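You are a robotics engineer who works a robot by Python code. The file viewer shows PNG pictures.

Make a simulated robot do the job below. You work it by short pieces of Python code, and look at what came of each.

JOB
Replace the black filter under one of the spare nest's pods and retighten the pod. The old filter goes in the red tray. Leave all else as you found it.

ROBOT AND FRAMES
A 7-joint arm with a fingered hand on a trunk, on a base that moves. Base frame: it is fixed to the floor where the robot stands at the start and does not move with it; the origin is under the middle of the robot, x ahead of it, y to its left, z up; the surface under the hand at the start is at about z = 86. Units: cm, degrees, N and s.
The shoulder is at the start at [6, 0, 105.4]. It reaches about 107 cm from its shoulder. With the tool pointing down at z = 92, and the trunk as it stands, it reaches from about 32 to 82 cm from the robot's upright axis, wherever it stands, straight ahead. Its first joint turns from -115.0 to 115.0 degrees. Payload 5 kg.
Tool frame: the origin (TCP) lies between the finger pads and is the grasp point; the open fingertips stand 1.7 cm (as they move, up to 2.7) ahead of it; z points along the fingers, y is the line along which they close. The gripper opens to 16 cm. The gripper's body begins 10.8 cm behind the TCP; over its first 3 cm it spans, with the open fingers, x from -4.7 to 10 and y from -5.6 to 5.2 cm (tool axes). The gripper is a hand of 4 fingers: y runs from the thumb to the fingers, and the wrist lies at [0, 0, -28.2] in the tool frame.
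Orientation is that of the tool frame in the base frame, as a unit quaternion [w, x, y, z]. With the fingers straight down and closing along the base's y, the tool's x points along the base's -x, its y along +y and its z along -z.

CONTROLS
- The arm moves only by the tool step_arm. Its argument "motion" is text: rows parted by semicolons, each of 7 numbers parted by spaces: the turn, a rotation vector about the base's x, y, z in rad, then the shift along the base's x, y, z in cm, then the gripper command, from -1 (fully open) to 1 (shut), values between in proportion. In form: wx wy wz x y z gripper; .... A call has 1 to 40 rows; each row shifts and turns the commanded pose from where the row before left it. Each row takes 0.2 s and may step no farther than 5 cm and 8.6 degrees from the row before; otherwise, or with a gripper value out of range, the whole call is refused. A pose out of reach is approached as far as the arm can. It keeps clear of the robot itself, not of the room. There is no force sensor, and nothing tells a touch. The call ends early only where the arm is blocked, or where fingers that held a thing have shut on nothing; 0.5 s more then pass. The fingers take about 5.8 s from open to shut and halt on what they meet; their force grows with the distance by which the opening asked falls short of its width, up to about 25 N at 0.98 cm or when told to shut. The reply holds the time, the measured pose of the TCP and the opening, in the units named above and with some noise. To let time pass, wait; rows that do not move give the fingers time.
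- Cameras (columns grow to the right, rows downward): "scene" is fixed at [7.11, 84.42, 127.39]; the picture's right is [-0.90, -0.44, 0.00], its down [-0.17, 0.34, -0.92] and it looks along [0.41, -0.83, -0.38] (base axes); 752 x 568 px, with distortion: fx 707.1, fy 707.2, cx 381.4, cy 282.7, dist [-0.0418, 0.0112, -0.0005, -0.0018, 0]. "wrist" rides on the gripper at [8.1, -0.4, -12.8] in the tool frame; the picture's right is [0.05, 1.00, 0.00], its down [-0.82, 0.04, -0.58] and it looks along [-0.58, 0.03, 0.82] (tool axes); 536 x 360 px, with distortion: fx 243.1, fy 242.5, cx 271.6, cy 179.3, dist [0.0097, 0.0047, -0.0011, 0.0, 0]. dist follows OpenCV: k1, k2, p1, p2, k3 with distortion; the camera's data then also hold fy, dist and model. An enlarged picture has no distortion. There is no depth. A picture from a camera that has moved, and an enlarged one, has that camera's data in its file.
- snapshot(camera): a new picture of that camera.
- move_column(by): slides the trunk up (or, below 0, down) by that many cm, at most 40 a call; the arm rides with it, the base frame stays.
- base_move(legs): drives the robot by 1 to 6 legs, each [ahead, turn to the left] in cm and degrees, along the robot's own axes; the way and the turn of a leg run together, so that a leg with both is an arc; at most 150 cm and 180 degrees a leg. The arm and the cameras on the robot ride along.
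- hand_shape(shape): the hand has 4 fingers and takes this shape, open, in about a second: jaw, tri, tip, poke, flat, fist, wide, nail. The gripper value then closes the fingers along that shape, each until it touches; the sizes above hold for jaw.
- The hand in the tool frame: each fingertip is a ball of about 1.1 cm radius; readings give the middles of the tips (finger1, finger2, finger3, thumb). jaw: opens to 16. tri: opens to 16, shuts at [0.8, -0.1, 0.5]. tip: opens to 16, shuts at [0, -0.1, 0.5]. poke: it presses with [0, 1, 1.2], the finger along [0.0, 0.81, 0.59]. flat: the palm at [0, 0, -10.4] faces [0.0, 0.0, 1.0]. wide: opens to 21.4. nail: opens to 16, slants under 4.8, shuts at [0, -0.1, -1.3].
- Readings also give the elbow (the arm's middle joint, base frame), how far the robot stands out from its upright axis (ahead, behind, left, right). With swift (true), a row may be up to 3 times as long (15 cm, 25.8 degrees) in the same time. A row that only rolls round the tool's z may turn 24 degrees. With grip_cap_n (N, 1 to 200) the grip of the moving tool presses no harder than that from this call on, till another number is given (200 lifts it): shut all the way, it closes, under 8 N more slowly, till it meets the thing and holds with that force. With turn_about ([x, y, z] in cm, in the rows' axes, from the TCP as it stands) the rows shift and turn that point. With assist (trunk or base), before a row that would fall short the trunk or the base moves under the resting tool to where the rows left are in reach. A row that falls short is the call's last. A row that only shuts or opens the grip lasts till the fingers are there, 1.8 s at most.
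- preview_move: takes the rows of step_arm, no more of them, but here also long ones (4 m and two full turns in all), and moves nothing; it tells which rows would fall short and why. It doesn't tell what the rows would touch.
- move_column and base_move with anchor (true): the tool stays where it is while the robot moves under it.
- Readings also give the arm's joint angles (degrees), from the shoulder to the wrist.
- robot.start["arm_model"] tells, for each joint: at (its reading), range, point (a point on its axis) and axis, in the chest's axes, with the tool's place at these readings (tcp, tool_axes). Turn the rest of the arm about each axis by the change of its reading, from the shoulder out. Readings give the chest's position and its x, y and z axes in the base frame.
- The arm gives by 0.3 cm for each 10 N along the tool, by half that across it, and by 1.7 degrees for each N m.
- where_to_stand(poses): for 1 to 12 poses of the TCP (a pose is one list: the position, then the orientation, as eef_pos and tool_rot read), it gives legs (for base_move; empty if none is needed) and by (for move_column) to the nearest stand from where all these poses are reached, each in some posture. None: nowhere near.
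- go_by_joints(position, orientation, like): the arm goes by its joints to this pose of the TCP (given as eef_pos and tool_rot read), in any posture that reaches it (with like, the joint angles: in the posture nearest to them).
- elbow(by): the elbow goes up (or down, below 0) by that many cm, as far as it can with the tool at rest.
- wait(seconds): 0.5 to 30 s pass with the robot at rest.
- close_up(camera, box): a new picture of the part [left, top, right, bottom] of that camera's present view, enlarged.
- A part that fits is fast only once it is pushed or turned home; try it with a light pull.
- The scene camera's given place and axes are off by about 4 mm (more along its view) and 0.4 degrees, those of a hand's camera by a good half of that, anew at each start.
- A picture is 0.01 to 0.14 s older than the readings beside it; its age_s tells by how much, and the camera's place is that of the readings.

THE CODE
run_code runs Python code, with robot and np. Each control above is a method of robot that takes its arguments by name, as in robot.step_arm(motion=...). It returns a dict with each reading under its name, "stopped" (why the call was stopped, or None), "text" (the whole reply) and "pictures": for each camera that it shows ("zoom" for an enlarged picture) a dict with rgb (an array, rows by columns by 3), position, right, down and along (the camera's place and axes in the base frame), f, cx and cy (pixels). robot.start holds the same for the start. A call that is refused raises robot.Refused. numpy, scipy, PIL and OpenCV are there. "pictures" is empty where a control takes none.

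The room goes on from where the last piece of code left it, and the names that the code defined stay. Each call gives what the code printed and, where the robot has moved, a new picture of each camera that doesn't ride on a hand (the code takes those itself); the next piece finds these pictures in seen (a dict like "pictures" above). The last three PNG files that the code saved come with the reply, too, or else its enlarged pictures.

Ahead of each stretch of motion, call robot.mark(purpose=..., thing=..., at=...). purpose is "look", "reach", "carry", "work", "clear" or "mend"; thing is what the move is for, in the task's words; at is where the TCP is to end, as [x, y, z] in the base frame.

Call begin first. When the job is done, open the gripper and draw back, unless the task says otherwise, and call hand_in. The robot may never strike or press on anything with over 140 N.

Request:
begin()

```text
The code runs in /workdir/runs/start0.
time: 0.0
eef_pos: [45.27, -23.55, 112.54]
tool_rot: [0.001, 0.0, 1.0, 0.0]
grip_width: 15.99
shape: jaw
fingertips: [[2.95, 9.03, 0.76], [0.01, 9.03, 0.74], [-3.06, 8.99, 0.69], [0.04, -9.15, 0.36]]
joint angles: [24.1, 3.6, -7.2, 96.5, -28.5, 95.8, -150.4]
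elbow: [11.57, -2.93, 143.83]
trunk travel left (down, up): [-66.3, 32.7]
robot x, y, heading: [0.1, 0.15, -0.0]
stands out: [51.8, 30.2, 34.5, 34.5]
chest position: [-0.06, -0.05, 105.44]
chest axes: [[1.0, 0.0, 0.0], [0.0, 1.0, 0.0], [0.0, 0.0, 1.0]]
at 0 s; pictures: scene
```

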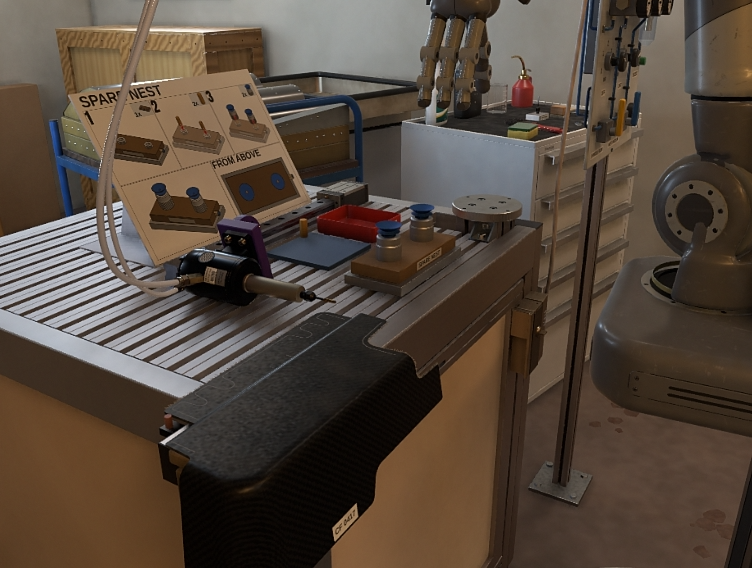

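```python
from PIL import Image
import cv2
def save(p,name):
    Image.fromarray(p['rgb']).save(name)
print(robot.start.keys())
r=robot.close_up(camera='scene',box=[60,60,320,270]); save(r['pictures']['zoom'],'a.png')
r=robot.close_up(camera='scene',box=[330,185,480,305]); save(r['pictures']['zoom'],'b.png')
r=robot.snapshot(camera='wrist'); save(r['pictures']['wrist'],'c.png'); print(r['text'])
print({k:v for k,v in r['pictures']['wrist'].items() if k!='rgb'})
print(robot.start['arm_model'])
```

```text
dict_keys(['stopped', 'text', 'time', 'eef_pos', 'tool_rot', 'grip_width', 'shape', 'fingertips', 'joint angles', 'elbow', 'trunk travel left (down, up)', 'robot x, y, heading', 'stands out', 'chest position', 'chest axes', 'pictures', 'arm_model'])
taken
{'position': array([ 37.09, -24.01, 125.43]), 'right': array([-5.190e-02,  9.987e-01,  2.000e-04]), 'down': array([0.8153, 0.0421, 0.5775]), 'along': array([ 0.5768,  0.0301, -0.8164]), 'f': 243.1, 'cx': 271.6, 'cy': 179.3, 'fy': 242.5, 'dist': array([ 0.0097,  0.0047, -0.0011,  0.    ,  0.    ]), 'model': 'radial', 'age_s': 0.02}
{'at': [24.09, 3.58, -7.24, 96.48, -28.53, 95.82, -150.36], 'range': [[-112.0, 112.0], [-18.0, 155.0], [-147.0, 147.0], [2.0, 147.0], [-164.0, 164.0], [-164.0, 164.0], [-172.0, 172.0]], 'point': [[6.0, 0.0, -9.99], [6.0, 0.0, 0.01], [6.66, -0.29, 11.59], [11.57, -3.04, 38.37], [22.75, -9.82, 40.08], [45.22, -23.54, 35.42], [45.22, -23.54, 28.42]], 'axis': [[0.0, 0.0, -1.0], [0.4082, 0.9129, 0.0], [0.057, -0.0255, 0.998], [0.5197, 0.8543, -0.0079], [0.8406, -0.513, -0.1741], [0.7526, 0.428, -0.5003], [-0.0001, -0.0002, -1.0]], 'slides': [False, False, False, False, False, False, False], 'tcp': [45.22, -23.54, 7.25], 'tool_axes': [[-1.0, 0.0001, 0.0001], [0.0001, 1.0, -0.0002], [-0.0001, -0.0002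, -1.0]]}
at 0 s; pictures: a.png, b.png, c.png
```

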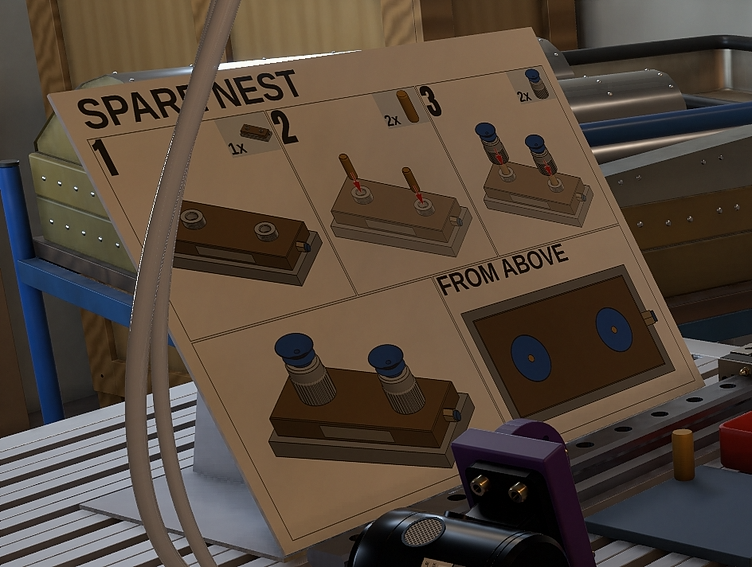

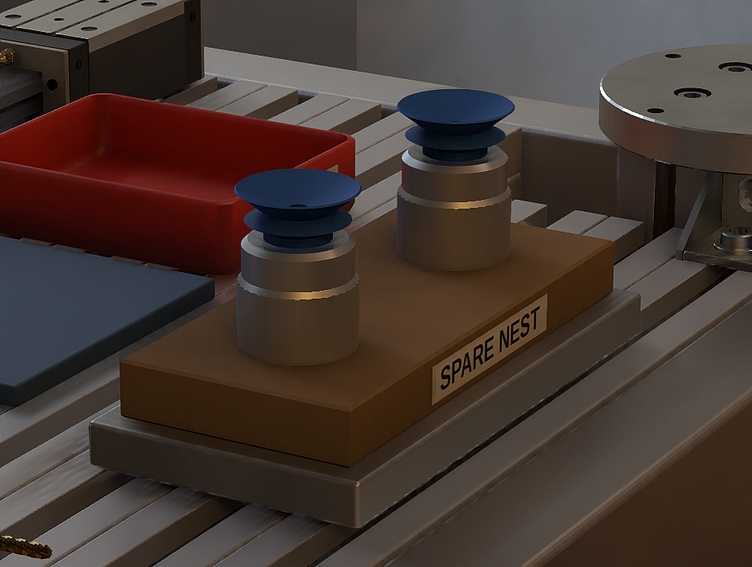

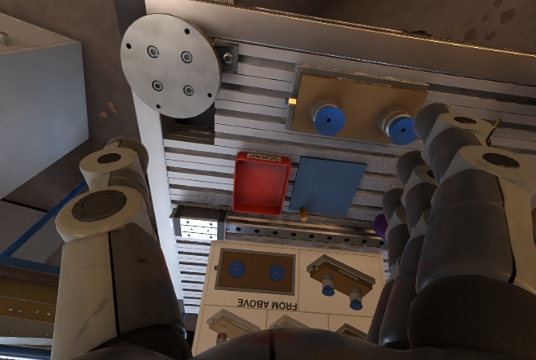

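```python
Z={}
def zoom(cam,box,name):
    r=robot.close_up(camera=cam,box=box); p=r['pictures']['zoom']; save(p,name+'.png'); Z[name]=p; return p
zoom('scene',[160,75,280,165],'a')
zoom('wrist',[280,60,430,160],'b')
zoom('wrist',[220,140,370,240],'c')
print({k:v for k,v in Z['b'].items() if k!='rgb'})
```

```text
{'position': array([ 37.09, -24.01, 125.43]), 'right': array([-5.190e-02,  9.987e-01,  2.000e-04]), 'down': array([0.8153, 0.0421, 0.5775]), 'along': array([ 0.5768,  0.0301, -0.8164]), 'f': 869.6, 'cx': -29.0, 'cy': 425.7, 'age_s': 0.02}
at 0 s; pictures: a.png, b.png, c.png
```

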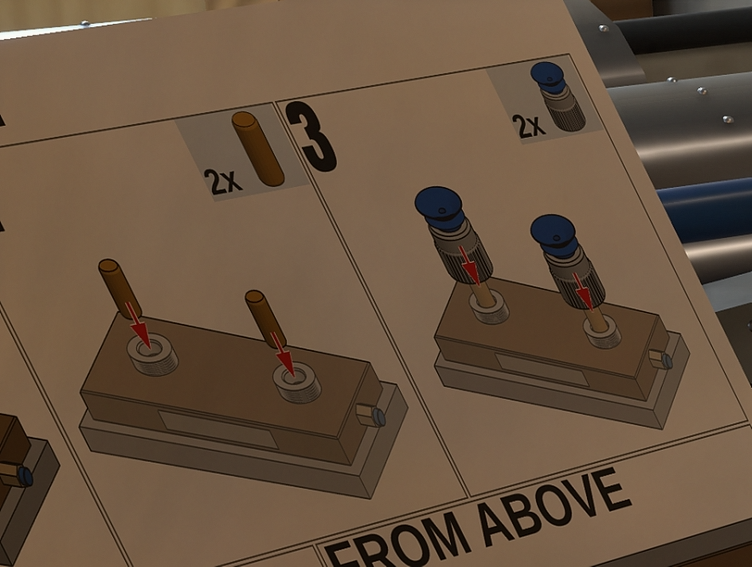

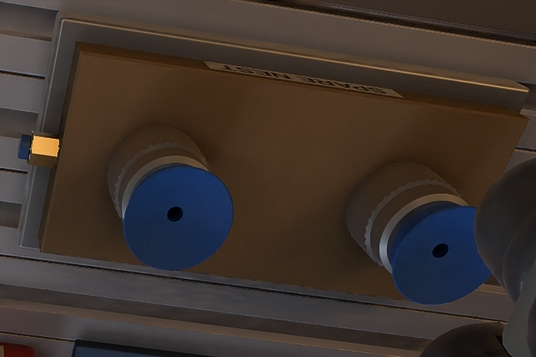

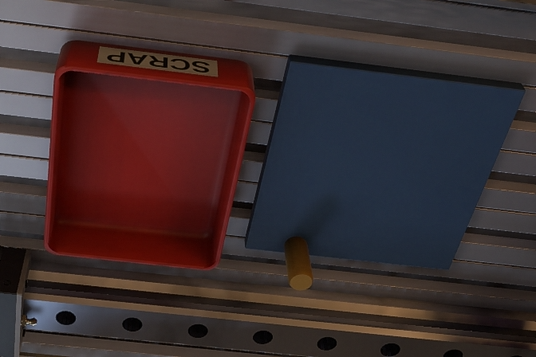

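```python
from scipy.spatial.transform import Rotation as Rot
def ray(p,u,v):
    if 'dist' in p and p.get('dist') is not None:
        K=np.array([[p['f'],0,p['cx']],[0,p.get('fy',p['f']),p['cy']],[0,0,1]])
        x,y=cv2.undistortPoints(np.array([[[u,v]]],float),K,np.array(p['dist'],float))[0,0]
    else:
        x=(u-p['cx'])/p['f']; y=(v-p['cy'])/p.get('fy',p['f'])
    d=np.array(p['along'])+x*np.array(p['right'])+y*np.array(p['down'])
    return np.array(p['position'],float),d/np.linalg.norm(d)
def onz(p,u,v,z):
    o,d=ray(p,u,v); return o+d*(z-o[2])/d[2]
def tri(obs):
    A=np.zeros((3,3));b=np.zeros(3);R=[]
    for p,u,v in obs:
        o,d=ray(p,u,v);M=np.eye(3)-np.outer(d,d);A+=M;b+=M@o;R.append((o,M))
    X=np.linalg.solve(A,b)
    return X.round(2),[round(float(np.linalg.norm(M@(X-o))),2) for o,M in R]
def proj(p,X):
    X=np.atleast_2d(np.array(X,float))-np.array(p['position'])
    c=np.stack([X@np.array(p['right']),X@np.array(p['down']),X@np.array(p['along'])],1)
    K=np.array([[p['f'],0,p['cx']],[0,p.get('fy',p['f']),p['cy']],[0,0,1]])
    uv,_=cv2.projectPoints(c,np.zeros(3),np.zeros(3),K,np.array(p.get('dist',np.zeros(5)),float))
    return uv[:,0]
W0n=Z['b'];W0m=Z['c']
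S0n=zoom('scene',[350,190,460,273],'a')
S0m=zoom('scene',[260,190,410,303],'b')
S0b=zoom('scene',[210,145,310,220],'c')
print({k:v for k,v in S0n.items() if k!='rgb'})
```

```text
{'position': array([  7.11,  84.42, 127.39]), 'right': array([-0.8978, -0.4404,  0.    ]), 'down': array([-0.1687,  0.3439, -0.9237]), 'along': array([ 0.4068, -0.8293, -0.383 ]), 'f': 4826.1, 'cx': 214.3, 'cy': 633.3, 'age_s': 0.071}
at 0 s; pictures: a.png, b.png, c.png
```

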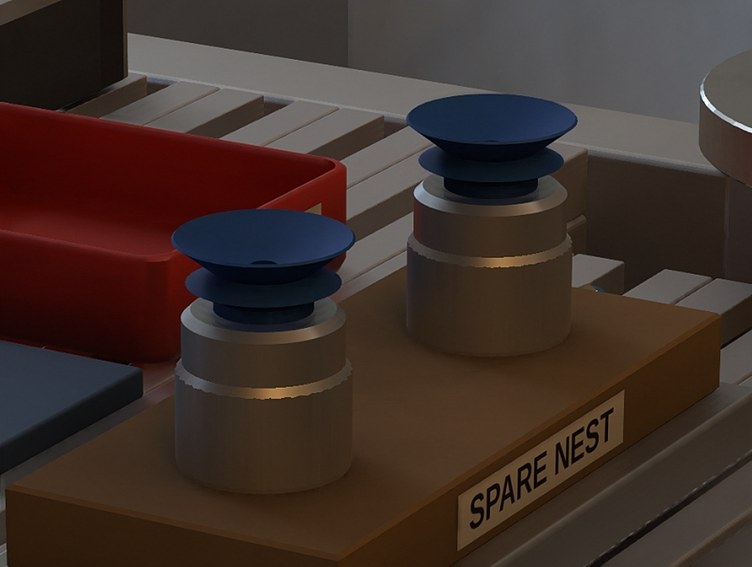

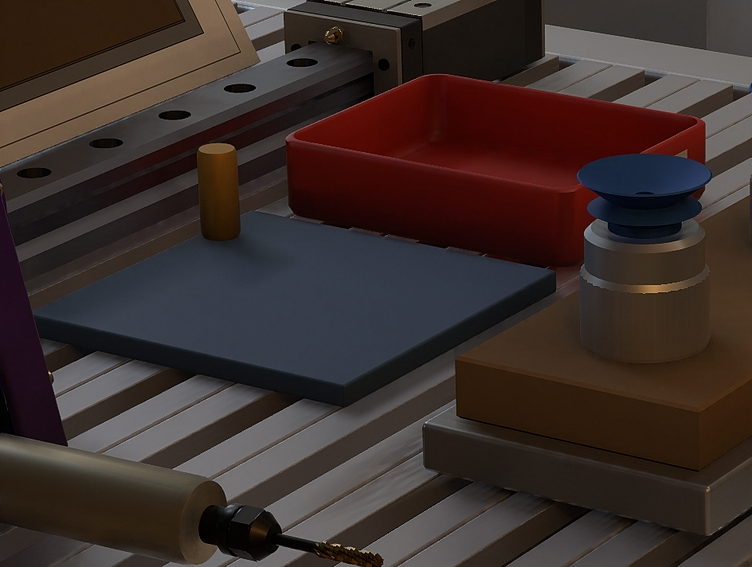

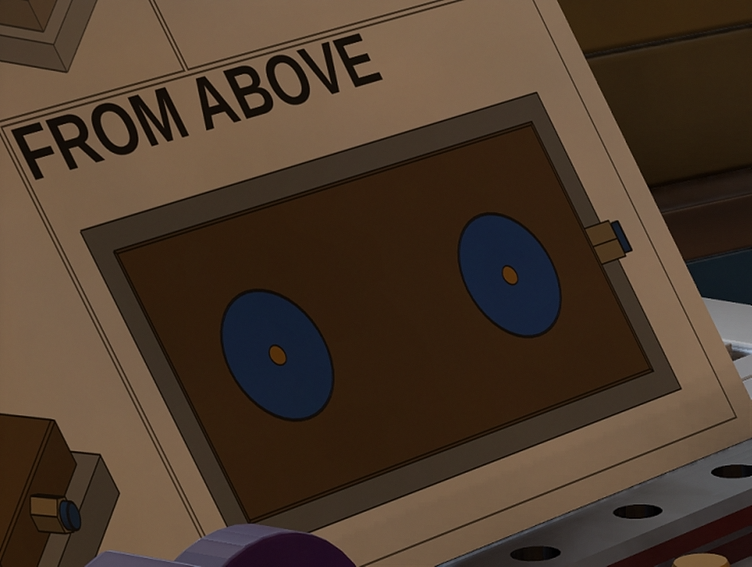

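```python
print('podA top',tri([(S0n,492,119),(W0n,178,218)]))
print('podB top',tri([(S0n,263.5,237),(W0n,447,255)]))
print('block corner near -y',tri([(S0n,719,314),(W0n,77,43)]))
print('block corner near +y',tri([(S0n,337,563),(W0n,529,115)]))
print('filter top',tri([(S0m,217,148),(W0m,301,283)]))
print('filter bot',tri([(S0m,221,235),(W0m,296,245)]))
print('mat',tri([(S0m,555,271),(W0m,289,60)]),tri([(S0m,345,387),(W0m,524,90)]),tri([(S0m,255,211),(W0m,246,248)]),tri([(S0m,30,315),(W0m,449,268)]))
print('tray',tri([(S0m,432,73),(W0m,45,252)]),tri([(S0m,283,138),(W0m,217,270)]),tri([(S0m,710,120),(W0m,55,66)]),tri([(S0m,565,197),(W0m,255,88)]))
```

```text
podA top (array([ 48.92, -15.82,  95.33]), [0.16, 0.16])
podB top (array([49.86, -5.48, 95.29]), [0.17, 0.17])
block corner near -y (array([ 44.34, -19.53,  90.1 ]), [0.27, 0.27])
block corner near +y (array([46.03, -1.15, 89.94]), [0.19, 0.19])
filter top (array([ 71.39, -15.68,  90.33]), [0.02, 0.02])
filter bot (array([ 71.37, -15.64,  87.16]), [0.0, 0.0])
mat (array([ 59.05, -17.52,  87.07]), [0.11, 0.11]) (array([60.18, -5.06, 87.01]), [0.05, 0.05]) (array([ 71.77, -18.57,  87.13]), [0.01, 0.01]) (array([72.85, -6.12, 87.05]), [0.01, 0.01])
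tray (array([ 70.77, -30.12,  89.32]), [0.06, 0.06]) (array([ 71.57, -20.37,  89.36]), [0.02, 0.02]) (array([ 58.61, -29.13,  89.36]), [0.07, 0.07]) (array([ 59.57, -19.35,  89.11]), [0.12, 0.12])
at 0 s; pictures: none, as the robot has not moved
```

```python
R0=Rot.from_matrix(np.diag([-1.,1,-1]))
def RY(yaw,tilt=0): return Rot.from_euler('z',yaw,degrees=True)*R0*Rot.from_euler('y',tilt,degrees=True)
def q2R(q): return Rot.from_quat([q[1],q[2],q[3],q[0]])
def R2q(R): x,y,z,w=R.as_quat(); return [w,x,y,z]
def G(w): return float(np.clip(1-w/8,-1,1))
C=dict(p=np.array([45.22,-23.55,112.6]),yaw=0.,tilt=0.,w=16.)
last=robot.start
def show(r):
    R=q2R(r['tool_rot']).as_matrix()
    print('t',r['time'],'stop',r['stopped'],'pos',r['eef_pos'],'yaw',round(np.degrees(np.arctan2(-R[1,0],-R[0,0])),1),'z-axis',R[:,2].round(3),'w',r['grip_width'])
    print('  tips',r['fingertips'],'j',r['joint angles'],'chest',r['chest position'])
def plan(wps,step=3.5,ang=8.0):
    rows=[];c=dict(C)
    for wp in wps:
        t=dict(c);t.update({k:v for k,v in wp.items() if k in c});t['p']=np.array(t['p'],float)
        st=wp.get('step',step);an=wp.get('ang',ang)
        n=int(max(wp.get('n',1),np.ceil(np.linalg.norm(t['p']-c['p'])/st-1e-9),np.ceil(np.hypot(t['yaw']-c['yaw'],t['tilt']-c['tilt'])/an-1e-9)))
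        for i in range(n):
            a,b=i/n,(i+1)/n
            Ra=RY(c['yaw']+a*(t['yaw']-c['yaw']),c['tilt']+a*(t['tilt']-c['tilt']))
            Rb=RY(c['yaw']+b*(t['yaw']-c['yaw']),c['tilt']+b*(t['tilt']-c['tilt']))
            rows.append(list((Rb*Ra.inv()).as_rotvec())+list((t['p']-c['p'])/n)+[G(t['w'])])
        c=t
    return rows,c
def txt(rows): return '; '.join(' '.join('%.5f'%v for v in r) for r in rows)
def go(wps,step=3.5,ang=8.0,quiet=False,**kw):
    global last
    rows,c=plan(wps,step,ang)
    for i in range(0,len(rows),40):
        last=robot.step_arm(motion=txt(rows[i:i+40]),**kw)
        if last['stopped']: print('STOPPED',last['text']); break
    C.update(c)
    if not quiet: show(last)
    return last
CAM=np.array([8.1,-0.4,-12.8])
podA=np.array([48.85,-15.85,95.3]);podB=np.array([49.8,-5.5,95.3])
p=podA+[0,0,23]-RY(-90,8).apply(CAM);print(p)
rows,_=plan([dict(p=p,yaw=-90,tilt=8,w=7)])
print(robot.preview_move(motion=txt(rows))['text'])
robot.mark(purpose='look',thing="filter under the spare nest's nearer pod",at=list(p))
go([dict(p=p,yaw=-90,tilt=8,w=7)])
print(last['pictures'].keys())
W1=robot.snapshot(camera='wrist')['pictures']['wrist'];save(W1,'a.png')
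def zoomat(cam,X,wpx,name):
    p=robot.snapshot(camera=cam)['pictures'][cam]
    H,Wd=p['rgb'].shape[:2];u,v=proj(p,X)[0];h=wpx*H/Wd
    l=np.clip(u-wpx/2,0,Wd-wpx);t=np.clip(v-h/2,0,H-h)
    return zoom(cam,[int(l),int(t),int(l+wpx),int(t+h)],name)
W1a=zoomat('wrist',podA,100,'b')
```

```text
[ 49.25       -22.08975566 104.4972666 ]
every row is in reach
fingertips at the last pose, as now bent (base frame): [[58.3, -19.0, 104.2], [58.3, -22.0, 103.8], [58.3, -25.0, 103.4], [40.1, -22.0, 104.1]]
t 2.8 stop None pos [49.32, -22.18, 104.47] yaw -90.2 z-axis [-0.004  0.143 -0.99 ] w 7.04
  tips [[3.04, 4.51, 0.64], [0.0, 4.56, 0.65], [-3.01, 4.49, 0.5], [0.05, -4.85, 0.43]] j [19.6, 13.1, -13.3, 97.4, -16.0, 88.9, -61.7] chest [-0.05, -0.08, 105.44]
dict_keys([])
at 3 s; pictures: scene, a.png, b.png
```

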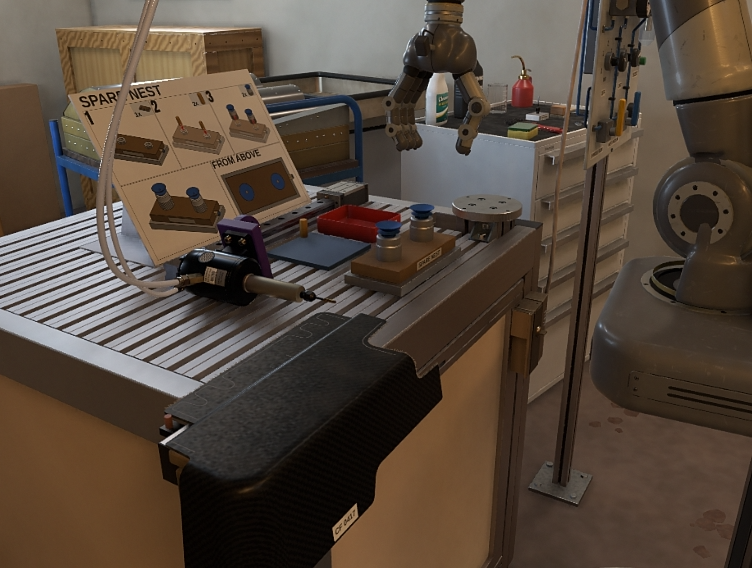

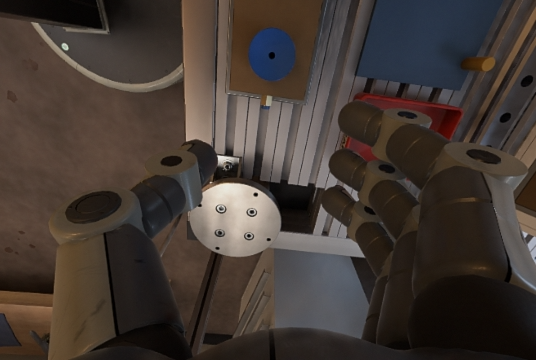

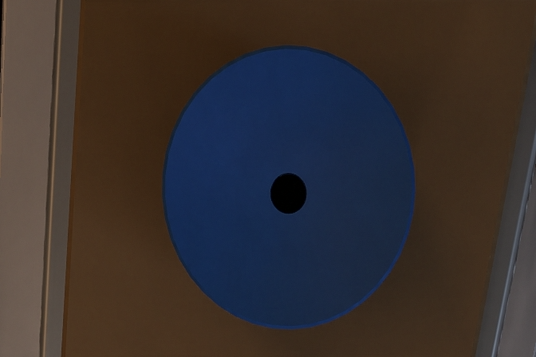

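```python
print(W1a['rgb'][185:200,280:296].reshape(-1,3).mean(0))
print(onz(W1a,289,188,95.3), tri([(W1a,288.5,193),(W0n,175,214)]))
p=podB+[0,0,23]-RY(-135,8).apply(CAM);print(p)
robot.mark(purpose='look',thing="filter under the spare nest's other pod",at=list(p))
go([dict(p=p,yaw=-135,tilt=8,w=7)])
W2=robot.snapshot(camera='wrist')['pictures']['wrist'];save(W2,'a.png')
W2b=zoomat('wrist',podB,100,'b')
W2a=zoomat('wrist',podA-[0,0,2],120,'c')
```

```text
[0.24583333 0.2875     0.17083333]
[ 49.12009104 -15.9437918   95.3       ] (array([ 49.03, -15.9 ,  94.44]), [0.15, 0.15])
[ 45.67066917 -10.19501626 104.4972666 ]
t 4.6 stop None pos [45.62, -10.15, 104.48] yaw -135.1 z-axis [ 0.102  0.098 -0.99 ] w 7.04
  tips [[3.04, 4.51, 0.64], [0.0, 4.56, 0.65], [-3.01, 4.49, 0.5], [0.05, -4.85, 0.43]] j [9.5, -3.9, -9.5, 117.2, -13.4, 74.5, 2.2] chest [-0.05, -0.05, 105.44]
at 5 s; pictures: scene, a.png, b.png, c.png
```

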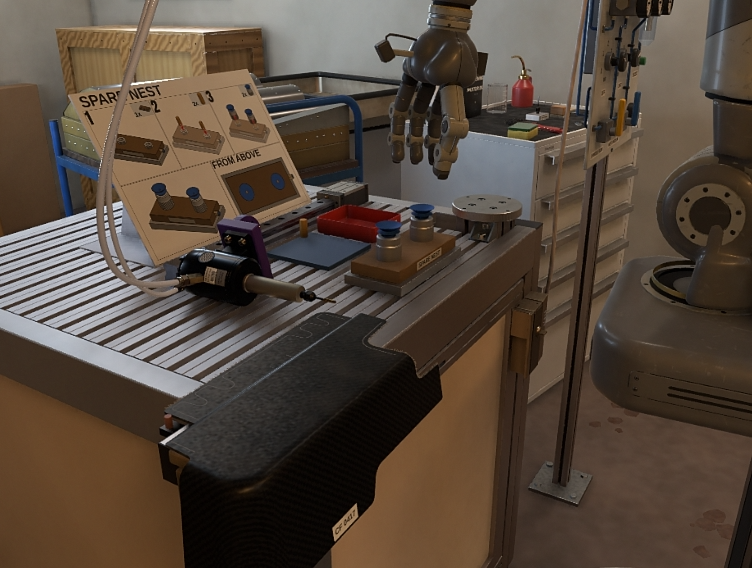

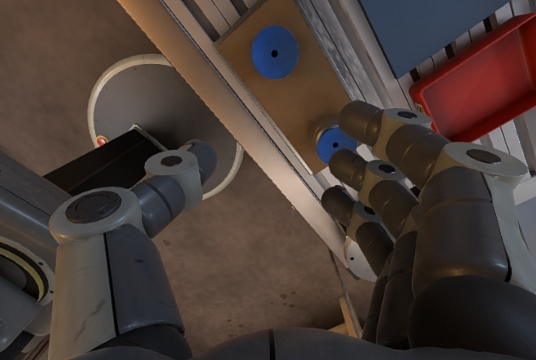

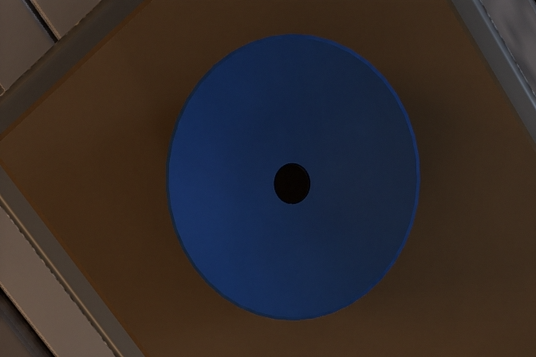

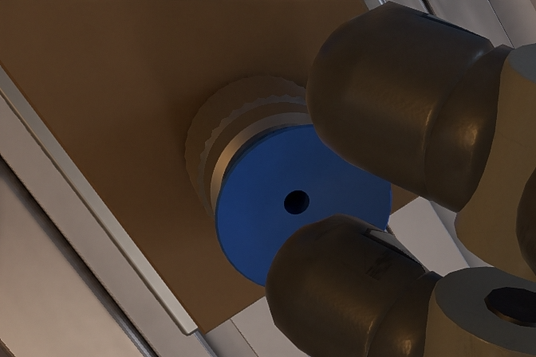

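```python
print(W2b['rgb'][176:191,285:300].reshape(-1,3).mean(0))
a=W1a['rgb'][143:243,238:338].astype(float);b=W2b['rgb'][133:233,242:342].astype(float)
im=np.clip(np.hstack([a,b])*6,0,255).astype(np.uint8)
Image.fromarray(cv2.resize(im,None,fx=4,fy=4)).save('a.png')
from scipy.optimize import least_squares
def cupcont(p):
    im=p['rgb'].astype(int);m=((im[...,2]-im[...,0])>12).astype(np.uint8)
    cs,_=cv2.findContours(m,cv2.RETR_EXTERNAL,cv2.CHAIN_APPROX_NONE)
    return max(cs,key=cv2.contourArea)[:,0]
def circ(p,pts,z):
    P=np.array([onz(p,u,v,z)[:2] for u,v in pts])
    s=least_squares(lambda x:np.linalg.norm(P-x[:2],axis=1)-x[2],list(P.mean(0))+[1],loss='soft_l1',f_scale=0.02)
    return s.x.round(3),np.std(s.fun).round(3)
for z in (95.0,95.3):
    print(z,circ(W1a,cupcont(W1a),z),circ(W2b,cupcont(W2b),z))
print('holeA',tri([(W1a,288.5,193),(W0n,175,214),(W2a,296.5,202)]))
print('holeB',tri([(W2b,292,183.5),(W0n,440,250)]))
zoom('scene',[370,90,490,190],'b');print(last['fingertips'])
```

```text
[6.85777778 3.37777778 1.77333333]
95.0 (array([ 49.119, -16.021,   1.996]), np.float64(0.005)) (array([50.004, -5.744,  2.011]), np.float64(0.005))
95.3 (array([ 49.117, -16.02 ,   1.971]), np.float64(0.004)) (array([49.999, -5.741,  1.985]), np.float64(0.005))
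holeA (array([ 49.01, -15.97,  94.76]), [0.11, 0.21, 0.11])
holeB (array([49.86, -5.66, 94.73]), [0.16, 0.16])
[[3.04, 4.51, 0.64], [0.0, 4.56, 0.65], [-3.01, 4.49, 0.5], [0.05, -4.85, 0.43]]
at 5 s; pictures: a.png, b.png
```

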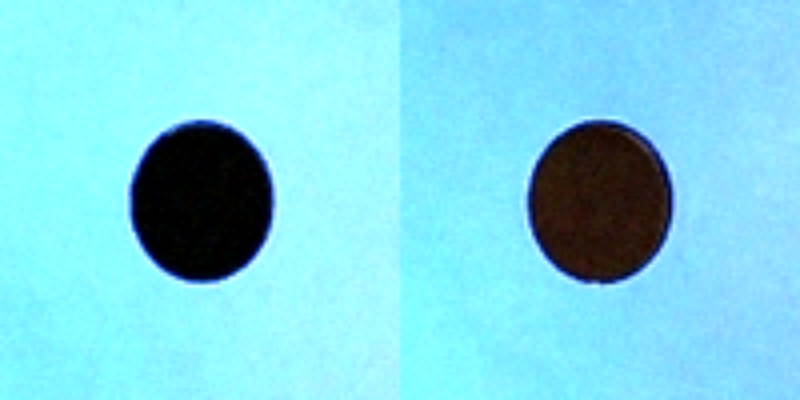

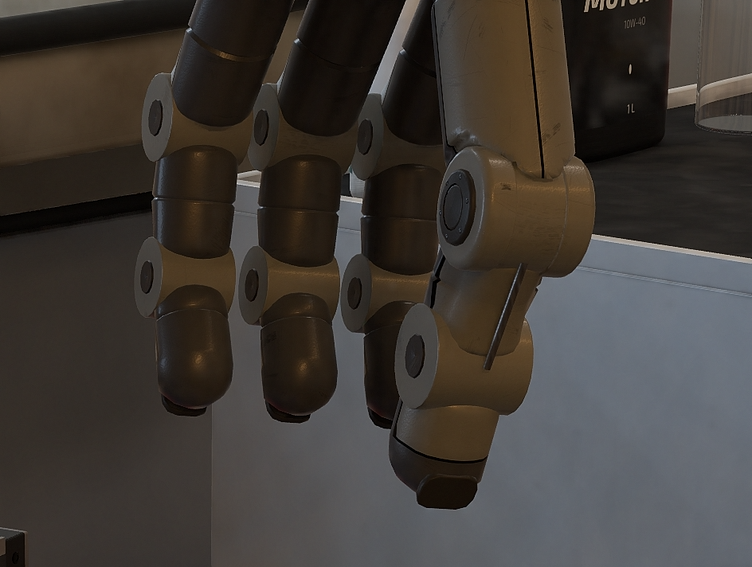

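```python
podA=np.array([49.05,-15.98,95.2])
robot.mark(purpose='reach',thing='pod over the black filter',at=[49.05,-15.98,92.2])
go([dict(p=[49.05,-15.98,101.5],yaw=-215,tilt=0,w=7)]);L3=last
W3a=zoomat('wrist',podA-[0,0,2],120,'a')
go([dict(p=[49.05,-15.98,98.0],yaw=-305,tilt=0,w=7)]);L4=last
W4a=zoomat('wrist',podA-[0,0,2],140,'b')
S4=zoom('scene',[365,160,485,250],'c')
```

```text
t 7.1 stop None pos [49.17, -16.15, 101.56] yaw 145.0 z-axis [-0.001  0.003 -1.   ] w 7.04
  tips [[3.04, 4.51, 0.64], [0.0, 4.56, 0.65], [-3.01, 4.49, 0.5], [0.05, -4.85, 0.43]] j [10.4, 7.6, -10.9, 108.3, -19.6, 75.8, 81.9] chest [-0.04, -0.06, 105.44]
t 9.9 stop None pos [49.13, -16.09, 97.95] yaw 55.0 z-axis [ 0.002  0.001 -1.   ] w 7.04
  tips [[3.04, 4.51, 0.64], [0.0, 4.56, 0.65], [-3.01, 4.49, 0.5], [0.05, -4.85, 0.43]] j [3.1, 9.7, -19.1, 111.6, -15.4, 69.5, 172.1] chest [-0.06, -0.06, 105.44]
at 10 s; pictures: scene, a.png, b.png, c.png
```

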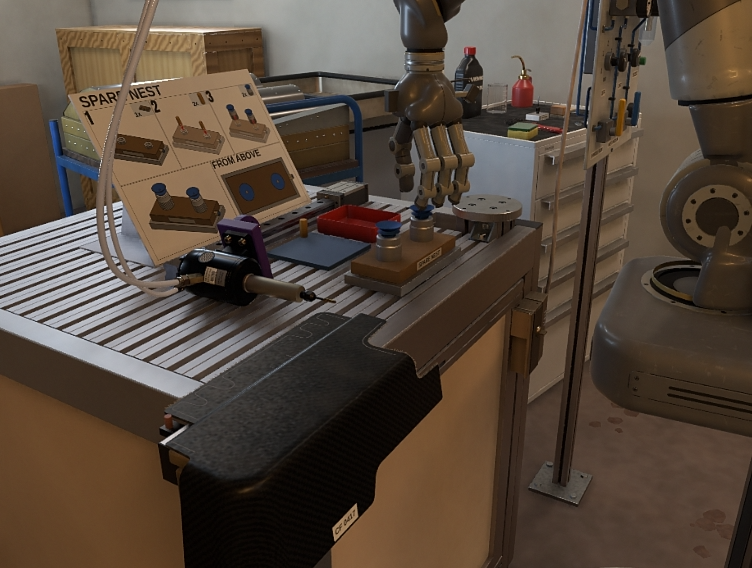

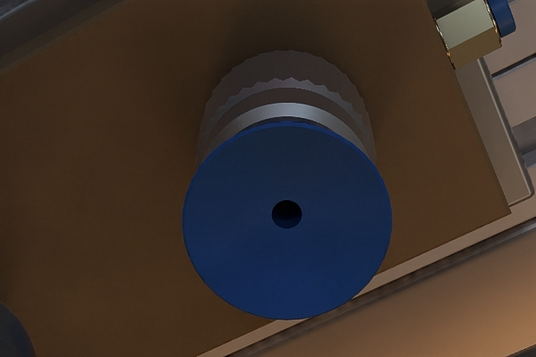

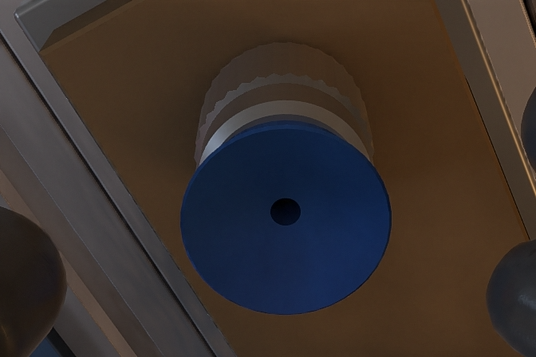

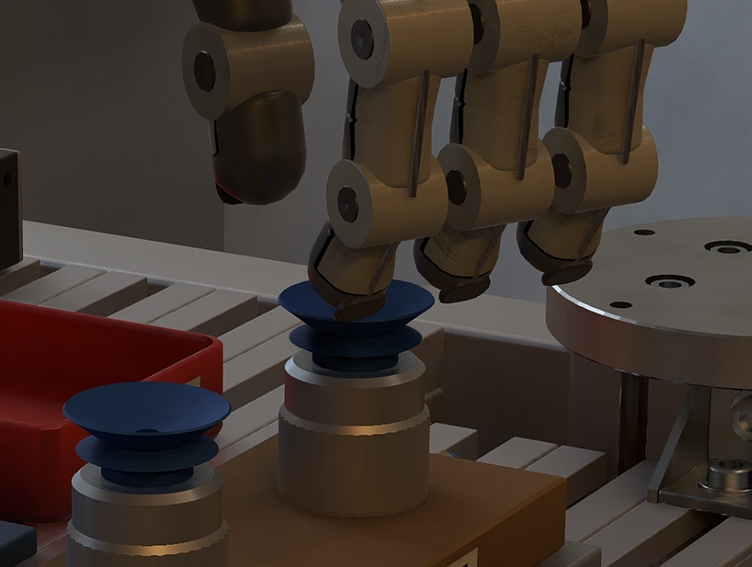

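```python
for i in range(3):
    r=robot.snapshot(camera='wrist');p=r['pictures']['wrist'];print(p['position'],p['along'],r.get('eef_pos'))
print(r.keys())
for z in (95.0,95.2,95.4):
    print(z,circ(W3a,cupcont(W3a),z),circ(W4a,cupcont(W4a),z))
def corr(p,e):
    M=np.array([p['right'],p['down'],p['along']]).T
    q=dict(p);q['position']=np.array(p['position'])+M@e[:3]
    M2=M@Rot.from_rotvec(e[3:6]).as_matrix()
    q['right'],q['down'],q['along']=M2.T
    return q
def onzv(p,pts,z):
    pts=np.array(pts,float)
    d=np.array(p['along'])+np.outer((pts[:,0]-p['cx'])/p['f'],p['right'])+np.outer((pts[:,1]-p['cy'])/p['f'],p['down'])
    return np.array(p['position'])+d*((z-p['position'][2])/d[:,2:3])
def cupnear(p,u,v):
    im=p['rgb'].astype(int);m=((im[...,2]-im[...,0])>12).astype(np.uint8)
    cs,_=cv2.findContours(m,cv2.RETR_EXTERNAL,cv2.CHAIN_APPROX_NONE)
    return [c for c in cs if cv2.pointPolygonTest(c,(u,v),False)>0][0][:,0]
c0=cupnear(W0n,200,230);c0=c0[(c0[:,1]>200)|(c0[:,0]>205)]
c3=cupcont(W3a);c3=c3[c3[:,1]>150];c4=cupcont(W4a);c4=c4[c4[:,1]>155]
obsA=[(W0n,c0),(W1a,cupcont(W1a)),(W3a,c3),(W4a,c4)];obsB=[(W2b,cupcont(W2b))]
pts=[[(W1a,288.5,193),(W0n,175,214),(W2a,296.5,202),(W3a,287,214),(W4a,285.5,211.5)],
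     [(W2b,292,183.5),(W0n,440,250)],
     [(W0n,77,43),(W3a,511,213)],
     [(W0n,41,251),(W4a,40,53)]]
def fitc(p,c,z):
    P=onzv(p,c,z)[:,:2];A=np.c_[2*P,np.ones(len(P))];s=np.linalg.lstsq(A,(P**2).sum(1),rcond=None)[0]
    return np.array([s[0],s[1],np.sqrt(s[2]+s[0]**2+s[1]**2)])
def res(x):
    e=x[:6];r=list(e[:3]/0.22)+list(e[3:]/np.radians(0.22))
    for ob,cxy in((obsA,x[6:8]),(obsB,x[8:10])):
        for p,c in ob:
            f=fitc(corr(p,e),c,x[10]);r+=list((f[:2]-cxy)/0.06)+[(f[2]-x[11])/0.012]
    for k,ob in enumerate(pts):
        X=x[12+3*k:15+3*k]
        for p,u,v in ob:
            o,d=ray(corr(p,e),u,v);r+=list(np.cross(d,X-o)/0.07)
    return np.array(r)
x0=np.r_[np.zeros(6),49,-16,50,-5.7,95.2,2,np.concatenate([tri(o)[0] for o in pts])]
s=least_squares(res,x0);print(s.x.round(3),s.cost);print(np.sqrt(np.diag(np.linalg.inv(s.jac.T@s.jac)))[:12].round(3))
E=s.x[:6]
for p,c in obsA: print(fitc(corr(p,E),c,s.x[10]).round(3))
```

```text
[ 44.67 -22.86 110.91] [ 0.31    0.4895 -0.8151] None
[ 44.67 -22.86 110.91] [ 0.31    0.4895 -0.8151] None
[ 44.67 -22.86 110.91] [ 0.31    0.4895 -0.8151] None
dict_keys(['stopped', 'text', 'taken', 'pictures'])
95.0 (array([ 48.716, -16.169,   2.006]), np.float64(0.012)) (array([ 48.852, -15.753,   2.029]), np.float64(0.045))
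95.2 (array([ 48.79 , -16.213,   1.985]), np.float64(0.012)) (array([ 48.799, -15.842,   2.003]), np.float64(0.045))
95.4 (array([ 48.863, -16.257,   1.964]), np.float64(0.012)) (array([ 48.746, -15.932,   1.978]), np.float64(0.044))
[-2.4500e-01 -5.8000e-02 -9.3000e-02 -3.0000e-03  1.0000e-03  3.0000e-03
  4.8928e+01 -1.6021e+01  4.9874e+01 -5.6030e+00  9.5291e+01  1.9830e+00
  4.8923e+01 -1.6010e+01  9.4708e+01  4.9865e+01 -5.6070e+00  9.4619e+01
  4.4201e+01 -1.9661e+01  8.9661e+01  5.2841e+01 -2.0230e+01  8.9699e+01] 3.7216886749871256
[0.063 0.12  0.182 0.003 0.002 0.003 0.033 0.041 0.07  0.072 0.224 0.014]
[ 48.897 -16.036   1.986]
[ 48.93  -16.01    1.976]
[ 48.928 -16.061   1.979]
[ 48.957 -15.977   1.984]
at 10 s; pictures: none, as the robot has not moved
```

```python
C['p']=np.array([49.13,-16.10,97.98])
go([dict(p=[48.93,-16.02,92.1],yaw=-298,w=6)],step=2)
W5a=zoomat('wrist',podA-[0,0,2.5],200,'a')
go([dict(w=2.6,n=2)])
W6a=zoomat('wrist',podA-[0,0,2.5],200,'b')
S6=zoom('scene',[365,170,485,260],'c')
```

```text
t 10.9 stop None pos [48.9, -16.14, 92.13] yaw 62.1 z-axis [-0.007  0.    -1.   ] w 6.03
  tips [[2.98, 4.06, 0.58], [0.01, 4.13, 0.61], [-3.02, 4.12, 0.64], [0.07, -4.27, 0.48]] j [4.4, 14.3, -18.1, 115.6, -10.5, 59.9, 166.5] chest [-0.06, -0.05, 105.44]
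t 12.4 stop None pos [49.09, -16.31, 92.14] yaw 62.1 z-axis [-0.004 -0.    -1.   ] w 2.94
  tips [[3.01, 1.88, 0.39], [0.01, 2.92, 0.72], [-3.03, 1.84, 0.4], [0.0, -2.69, 0.4]] j [4.4, 14.4, -18.1, 115.3, -10.5, 60.0, 166.4] chest [0.11, -0.01, 105.33]
at 12 s; pictures: scene, a.png, b.png, c.png
```

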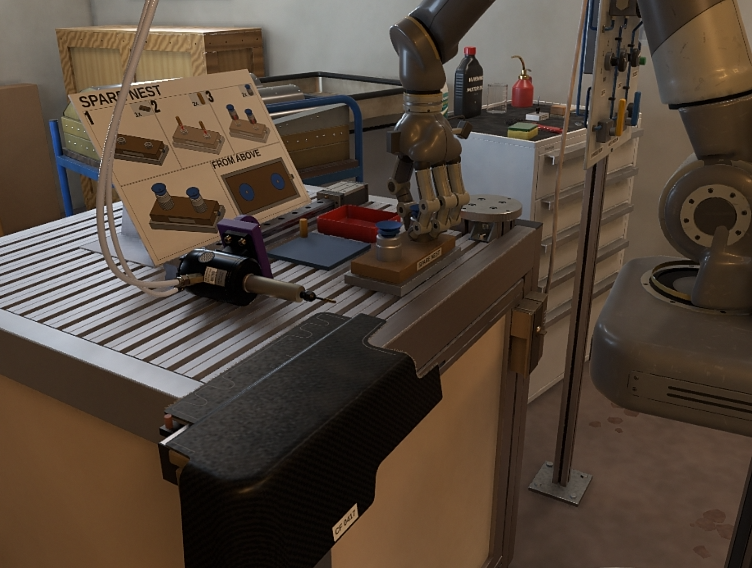

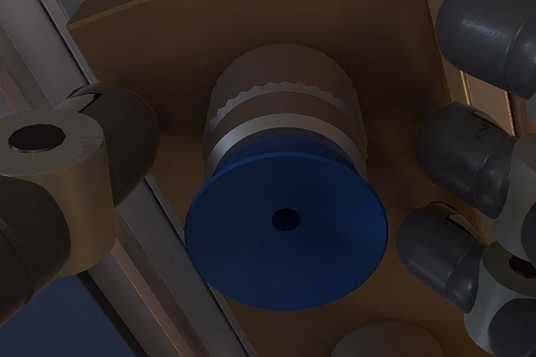

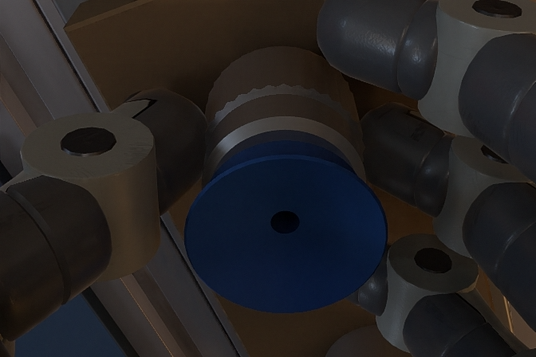

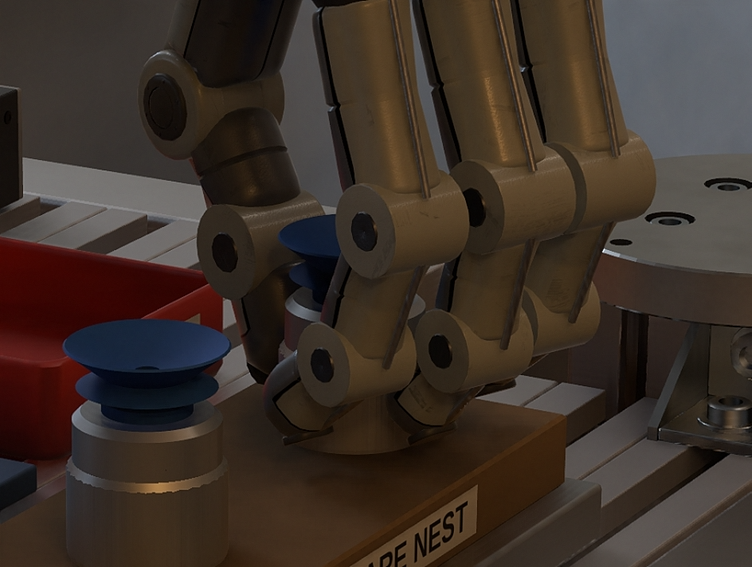

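```python
CR=np.array([[0.0519,0.9987,0],[-0.8153,0.0421,-0.5775],[-0.5768,0.0301,0.8164]]).T
def toolpose(p):
    M=np.array([p['right'],p['down'],p['along']]).T
    R=Rot.from_matrix(M@np.linalg.inv(CR)); return np.array(p['position'])-R.apply(CAM),R
for p,L in((W3a,L3),(W4a,L4),(W6a,last)):
    R=q2R(L['tool_rot']);print(R.inv().apply(np.array(p['position'])-L['eef_pos']).round(2),R.inv().apply(p['along']).round(4),R.inv().apply(p['right']).round(4))
def cup3d(p,c=None,vmin=None,rad=1.983):
    if c is None:
        c=cupcont(p);c=c[c[:,1]>vmin]
    q=corr(p,E)
    s=least_squares(lambda x:np.linalg.norm(onzv(q,c,x[2])[:,:2]-x[:2],axis=1)-rad,list(onzv(q,c,q['position'][2]-10).mean(0)),loss='cauchy',f_scale=0.02)
    return s.x
for p in (W5a,W6a):
    c=cupnear(p,300,260);c=c[c[:,1]>200]
    X=cup3d(p,c);t,R=toolpose(p);print(X.round(2),t.round(2),R.inv().apply(X-t).round(2),p['cx'],p['cy'])
print(last['text'])
```

```text
[  7.89  -0.35 -12.79] [-0.5761  0.0292  0.8169] [5.120e-02 9.987e-01 3.000e-04]
[  8.08  -0.24 -12.97] [-0.5773  0.0273  0.8161] [4.840e-02 9.988e-01 9.000e-04]
[  8.16  -0.29 -12.87] [-0.5782  0.0281  0.8153] [ 0.0484  0.9988 -0.    ]
[ 48.8  -16.17  95.14] [ 48.71 -16.11  92.07] [ 0.01 -0.1  -3.08] 280.0 187.1
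[ 48.87 -16.23  95.27] [ 49.   -16.3   92.23] [ 0.    0.16 -3.04] 266.8 189.9
time: 12.4
eef_pos: [49.09, -16.31, 92.14]
tool_rot: [-0.002, -0.516, 0.857, 0.001]
grip_width: 2.94
shape: jaw
fingertips: [[3.01, 1.88, 0.39], [0.01, 2.92, 0.72], [-3.03, 1.84, 0.4], [0.0, -2.69, 0.4]]
joint angles: [4.4, 14.4, -18.1, 115.3, -10.5, 60.0, 166.4]
elbow: [18.96, -2.12, 142.11]
joints allow a turn about the tool's z of: [10.0, -360.0]
trunk travel left (down, up): [-66.3, 32.7]
robot x, y, heading: [0.11, 0.15, -0.0]
stands out: [57.0, 30.2, 34.5, 34.5]
chest position: [0.11, -0.01, 105.33]
chest axes: [[1.0, 0.0, -0.0006], [0.0, 1.0, 0.0002], [0.0006, -0.0002, 1.0]]
at 12 s; pictures: none, as the robot has not moved
```

```python
def podinhand(name='a',vmin=200):
    p=zoom('wrist',[171,109,371,243],name)
    c=cupnear(p,300,260);c=c[c[:,1]>vmin]
    X=cup3d(p,c);t,R=toolpose(p);print('cup world',X.round(2),'tool',t.round(2),'in tool',R.inv().apply(X-t).round(2))
    return p
AX=C['p'][:2].copy()   # commanded coordinates of the pod axis
def screw(dyaw,dz=0,off=(0,0.25),ang=8.0,ax=None,**kw):
    ax=AX if ax is None else ax
    n=int(np.ceil(abs(dyaw)/ang));y0=C['yaw'];z0=C['p'][2];w=[]
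    for i in range(1,n+1):
        y=y0+dyaw*i/n
        w.append(dict(p=np.r_[ax,z0+dz*i/n]-RY(y).apply([off[0],off[1],0]),yaw=y,ang=30))
    return go(w,**kw)
P0=podinhand('a')
robot.mark(purpose='work',thing='unscrew the pod over the black filter',at=[48.93,-16.02,92.3])
screw(42,0.02)
P1=podinhand('b')
S7=zoom('scene',[365,170,485,260],'c')
```

```text
cup world [ 48.87 -16.24  95.28] tool [ 49.   -16.3   92.23] in tool [ 0.01  0.16 -3.05]
t 14.0 stop None pos [49.1, -15.86, 92.09] yaw 103.6 z-axis [ 0.004 -0.001 -1.   ] w 2.93
  tips [[3.03, 2.09, 0.53], [0.01, 2.92, 0.72], [-2.92, 2.11, 0.37], [0.0, -2.69, 0.4]] j [9.1, 13.9, -12.5, 115.6, -12.0, 59.3, 126.7] chest [0.06, 0.02, 105.33]
cup world [ 48.99 -16.11  95.19] tool [ 49.1  -15.88  92.13] in tool [ 0.21  0.15 -3.05]
at 14 s; pictures: scene, a.png, b.png, c.png
```

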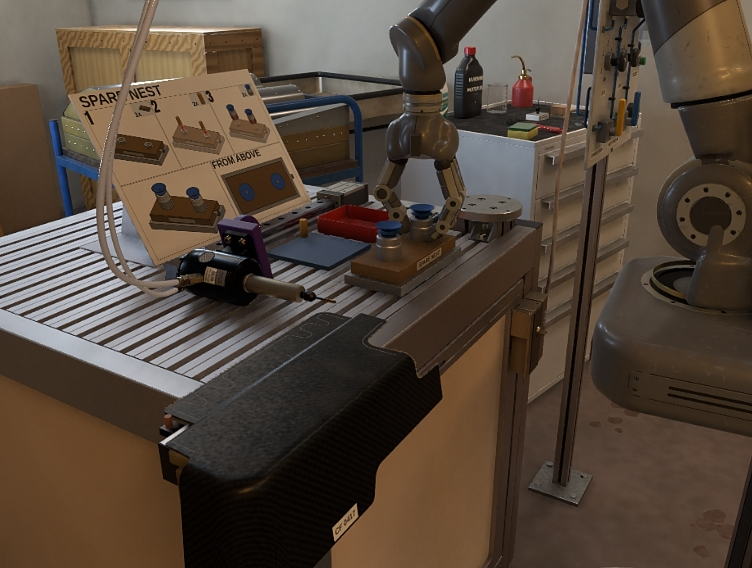

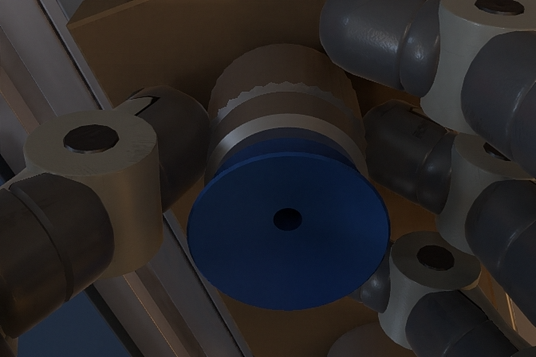

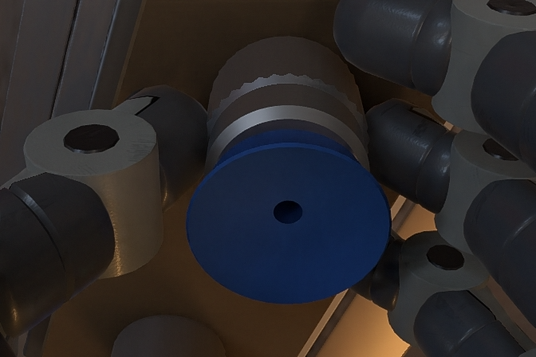

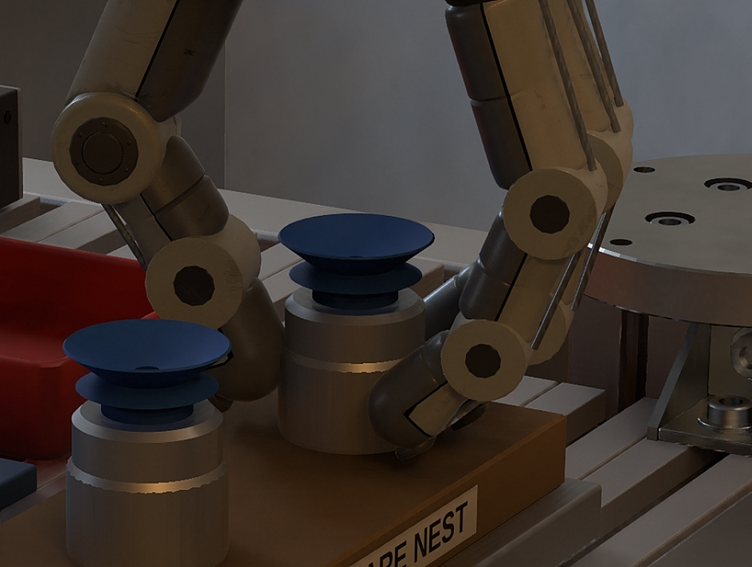

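```python
def unwrap(p,X,dz=-3.05,r0=1.6,r1=2.15):
    q=corr(p,E);t,R=toolpose(p)
    th=np.radians(np.arange(-70,70,0.2));rr=np.linspace(r1,r0,90)
    T,Rr=np.meshgrid(th,rr)
    P=X+R.apply(np.stack([Rr*np.cos(T),Rr*np.sin(T),-dz+0*T],-1).reshape(-1,3))
    uv=proj(q,P).reshape(*T.shape,2).astype(np.float32)
    return cv2.remap(p['rgb'],uv[...,0],uv[...,1],cv2.INTER_CUBIC)
def X_of(p):
    c=cupnear(p,300,260);c=c[c[:,1]>200];return cup3d(p,c)
ims=[unwrap(p,X_of(p)) for p in (W5a,P0,P1)]
Image.fromarray(np.clip(np.vstack(ims)*3.0,0,255).astype(np.uint8)).save('a.png')
def cuptop(p,u0=335,u1=380,v0=150,v1=240):
    im=p['rgb'].astype(float);d=(im[v0:v1,u0:u1,2]-im[v0:v1,u0:u1,0]).mean(1);return v0+np.argmax(d>8),d.round(0)[np.argmax(d>8)-3:np.argmax(d>8)+3]
print(cuptop(S6,315,330),cuptop(S7,315,330),cuptop(S7))
```

```text
(np.int64(216), array([-18., -12.,   1.,  14.,  22.,  25.])) (np.int64(215), array([-6., -4.,  2., 13., 24., 31.])) (np.int64(213), array([-2., -2.,  1., 12., 25., 33.]))
at 14 s; pictures: a.png
```

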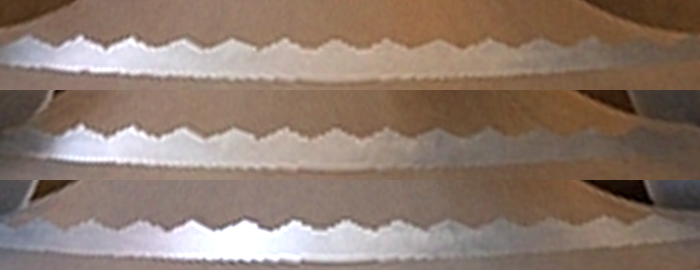

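```python
screw(175,0.11,off=(0.15,0.2))
P2=podinhand('b')
S8=zoom('scene',[365,170,485,260],'c')
print(cuptop(S8,315,330),cuptop(S8))
ims=[unwrap(p,X_of(p)) for p in (P0,P1,P2)]
Image.fromarray(np.clip(np.vstack(ims)*3.0,0,255).astype(np.uint8)).save('a.png')
```

```text
t 18.9 stop None pos [48.8, -16.14, 92.4] yaw -81.1 z-axis [ 0.001  0.002 -1.   ] w 2.93
  tips [[3.03, 2.09, 0.53], [0.01, 2.92, 0.72], [-2.92, 2.11, 0.37], [-0.01, -2.77, 0.4]] j [31.1, 13.4, 11.5, 115.7, -19.2, 59.8, -42.8] chest [0.07, 0.0, 105.3]
cup world [ 48.91 -15.84  95.12] tool [ 48.8  -16.05  92.35] in tool [ 0.2   0.15 -2.77]
(np.int64(215), array([-6., -5.,  1., 10., 20., 25.])) (np.int64(213), array([-2., -3.,  1., 11., 23., 30.]))
at 19 s; pictures: scene, b.png, c.png, a.png
```

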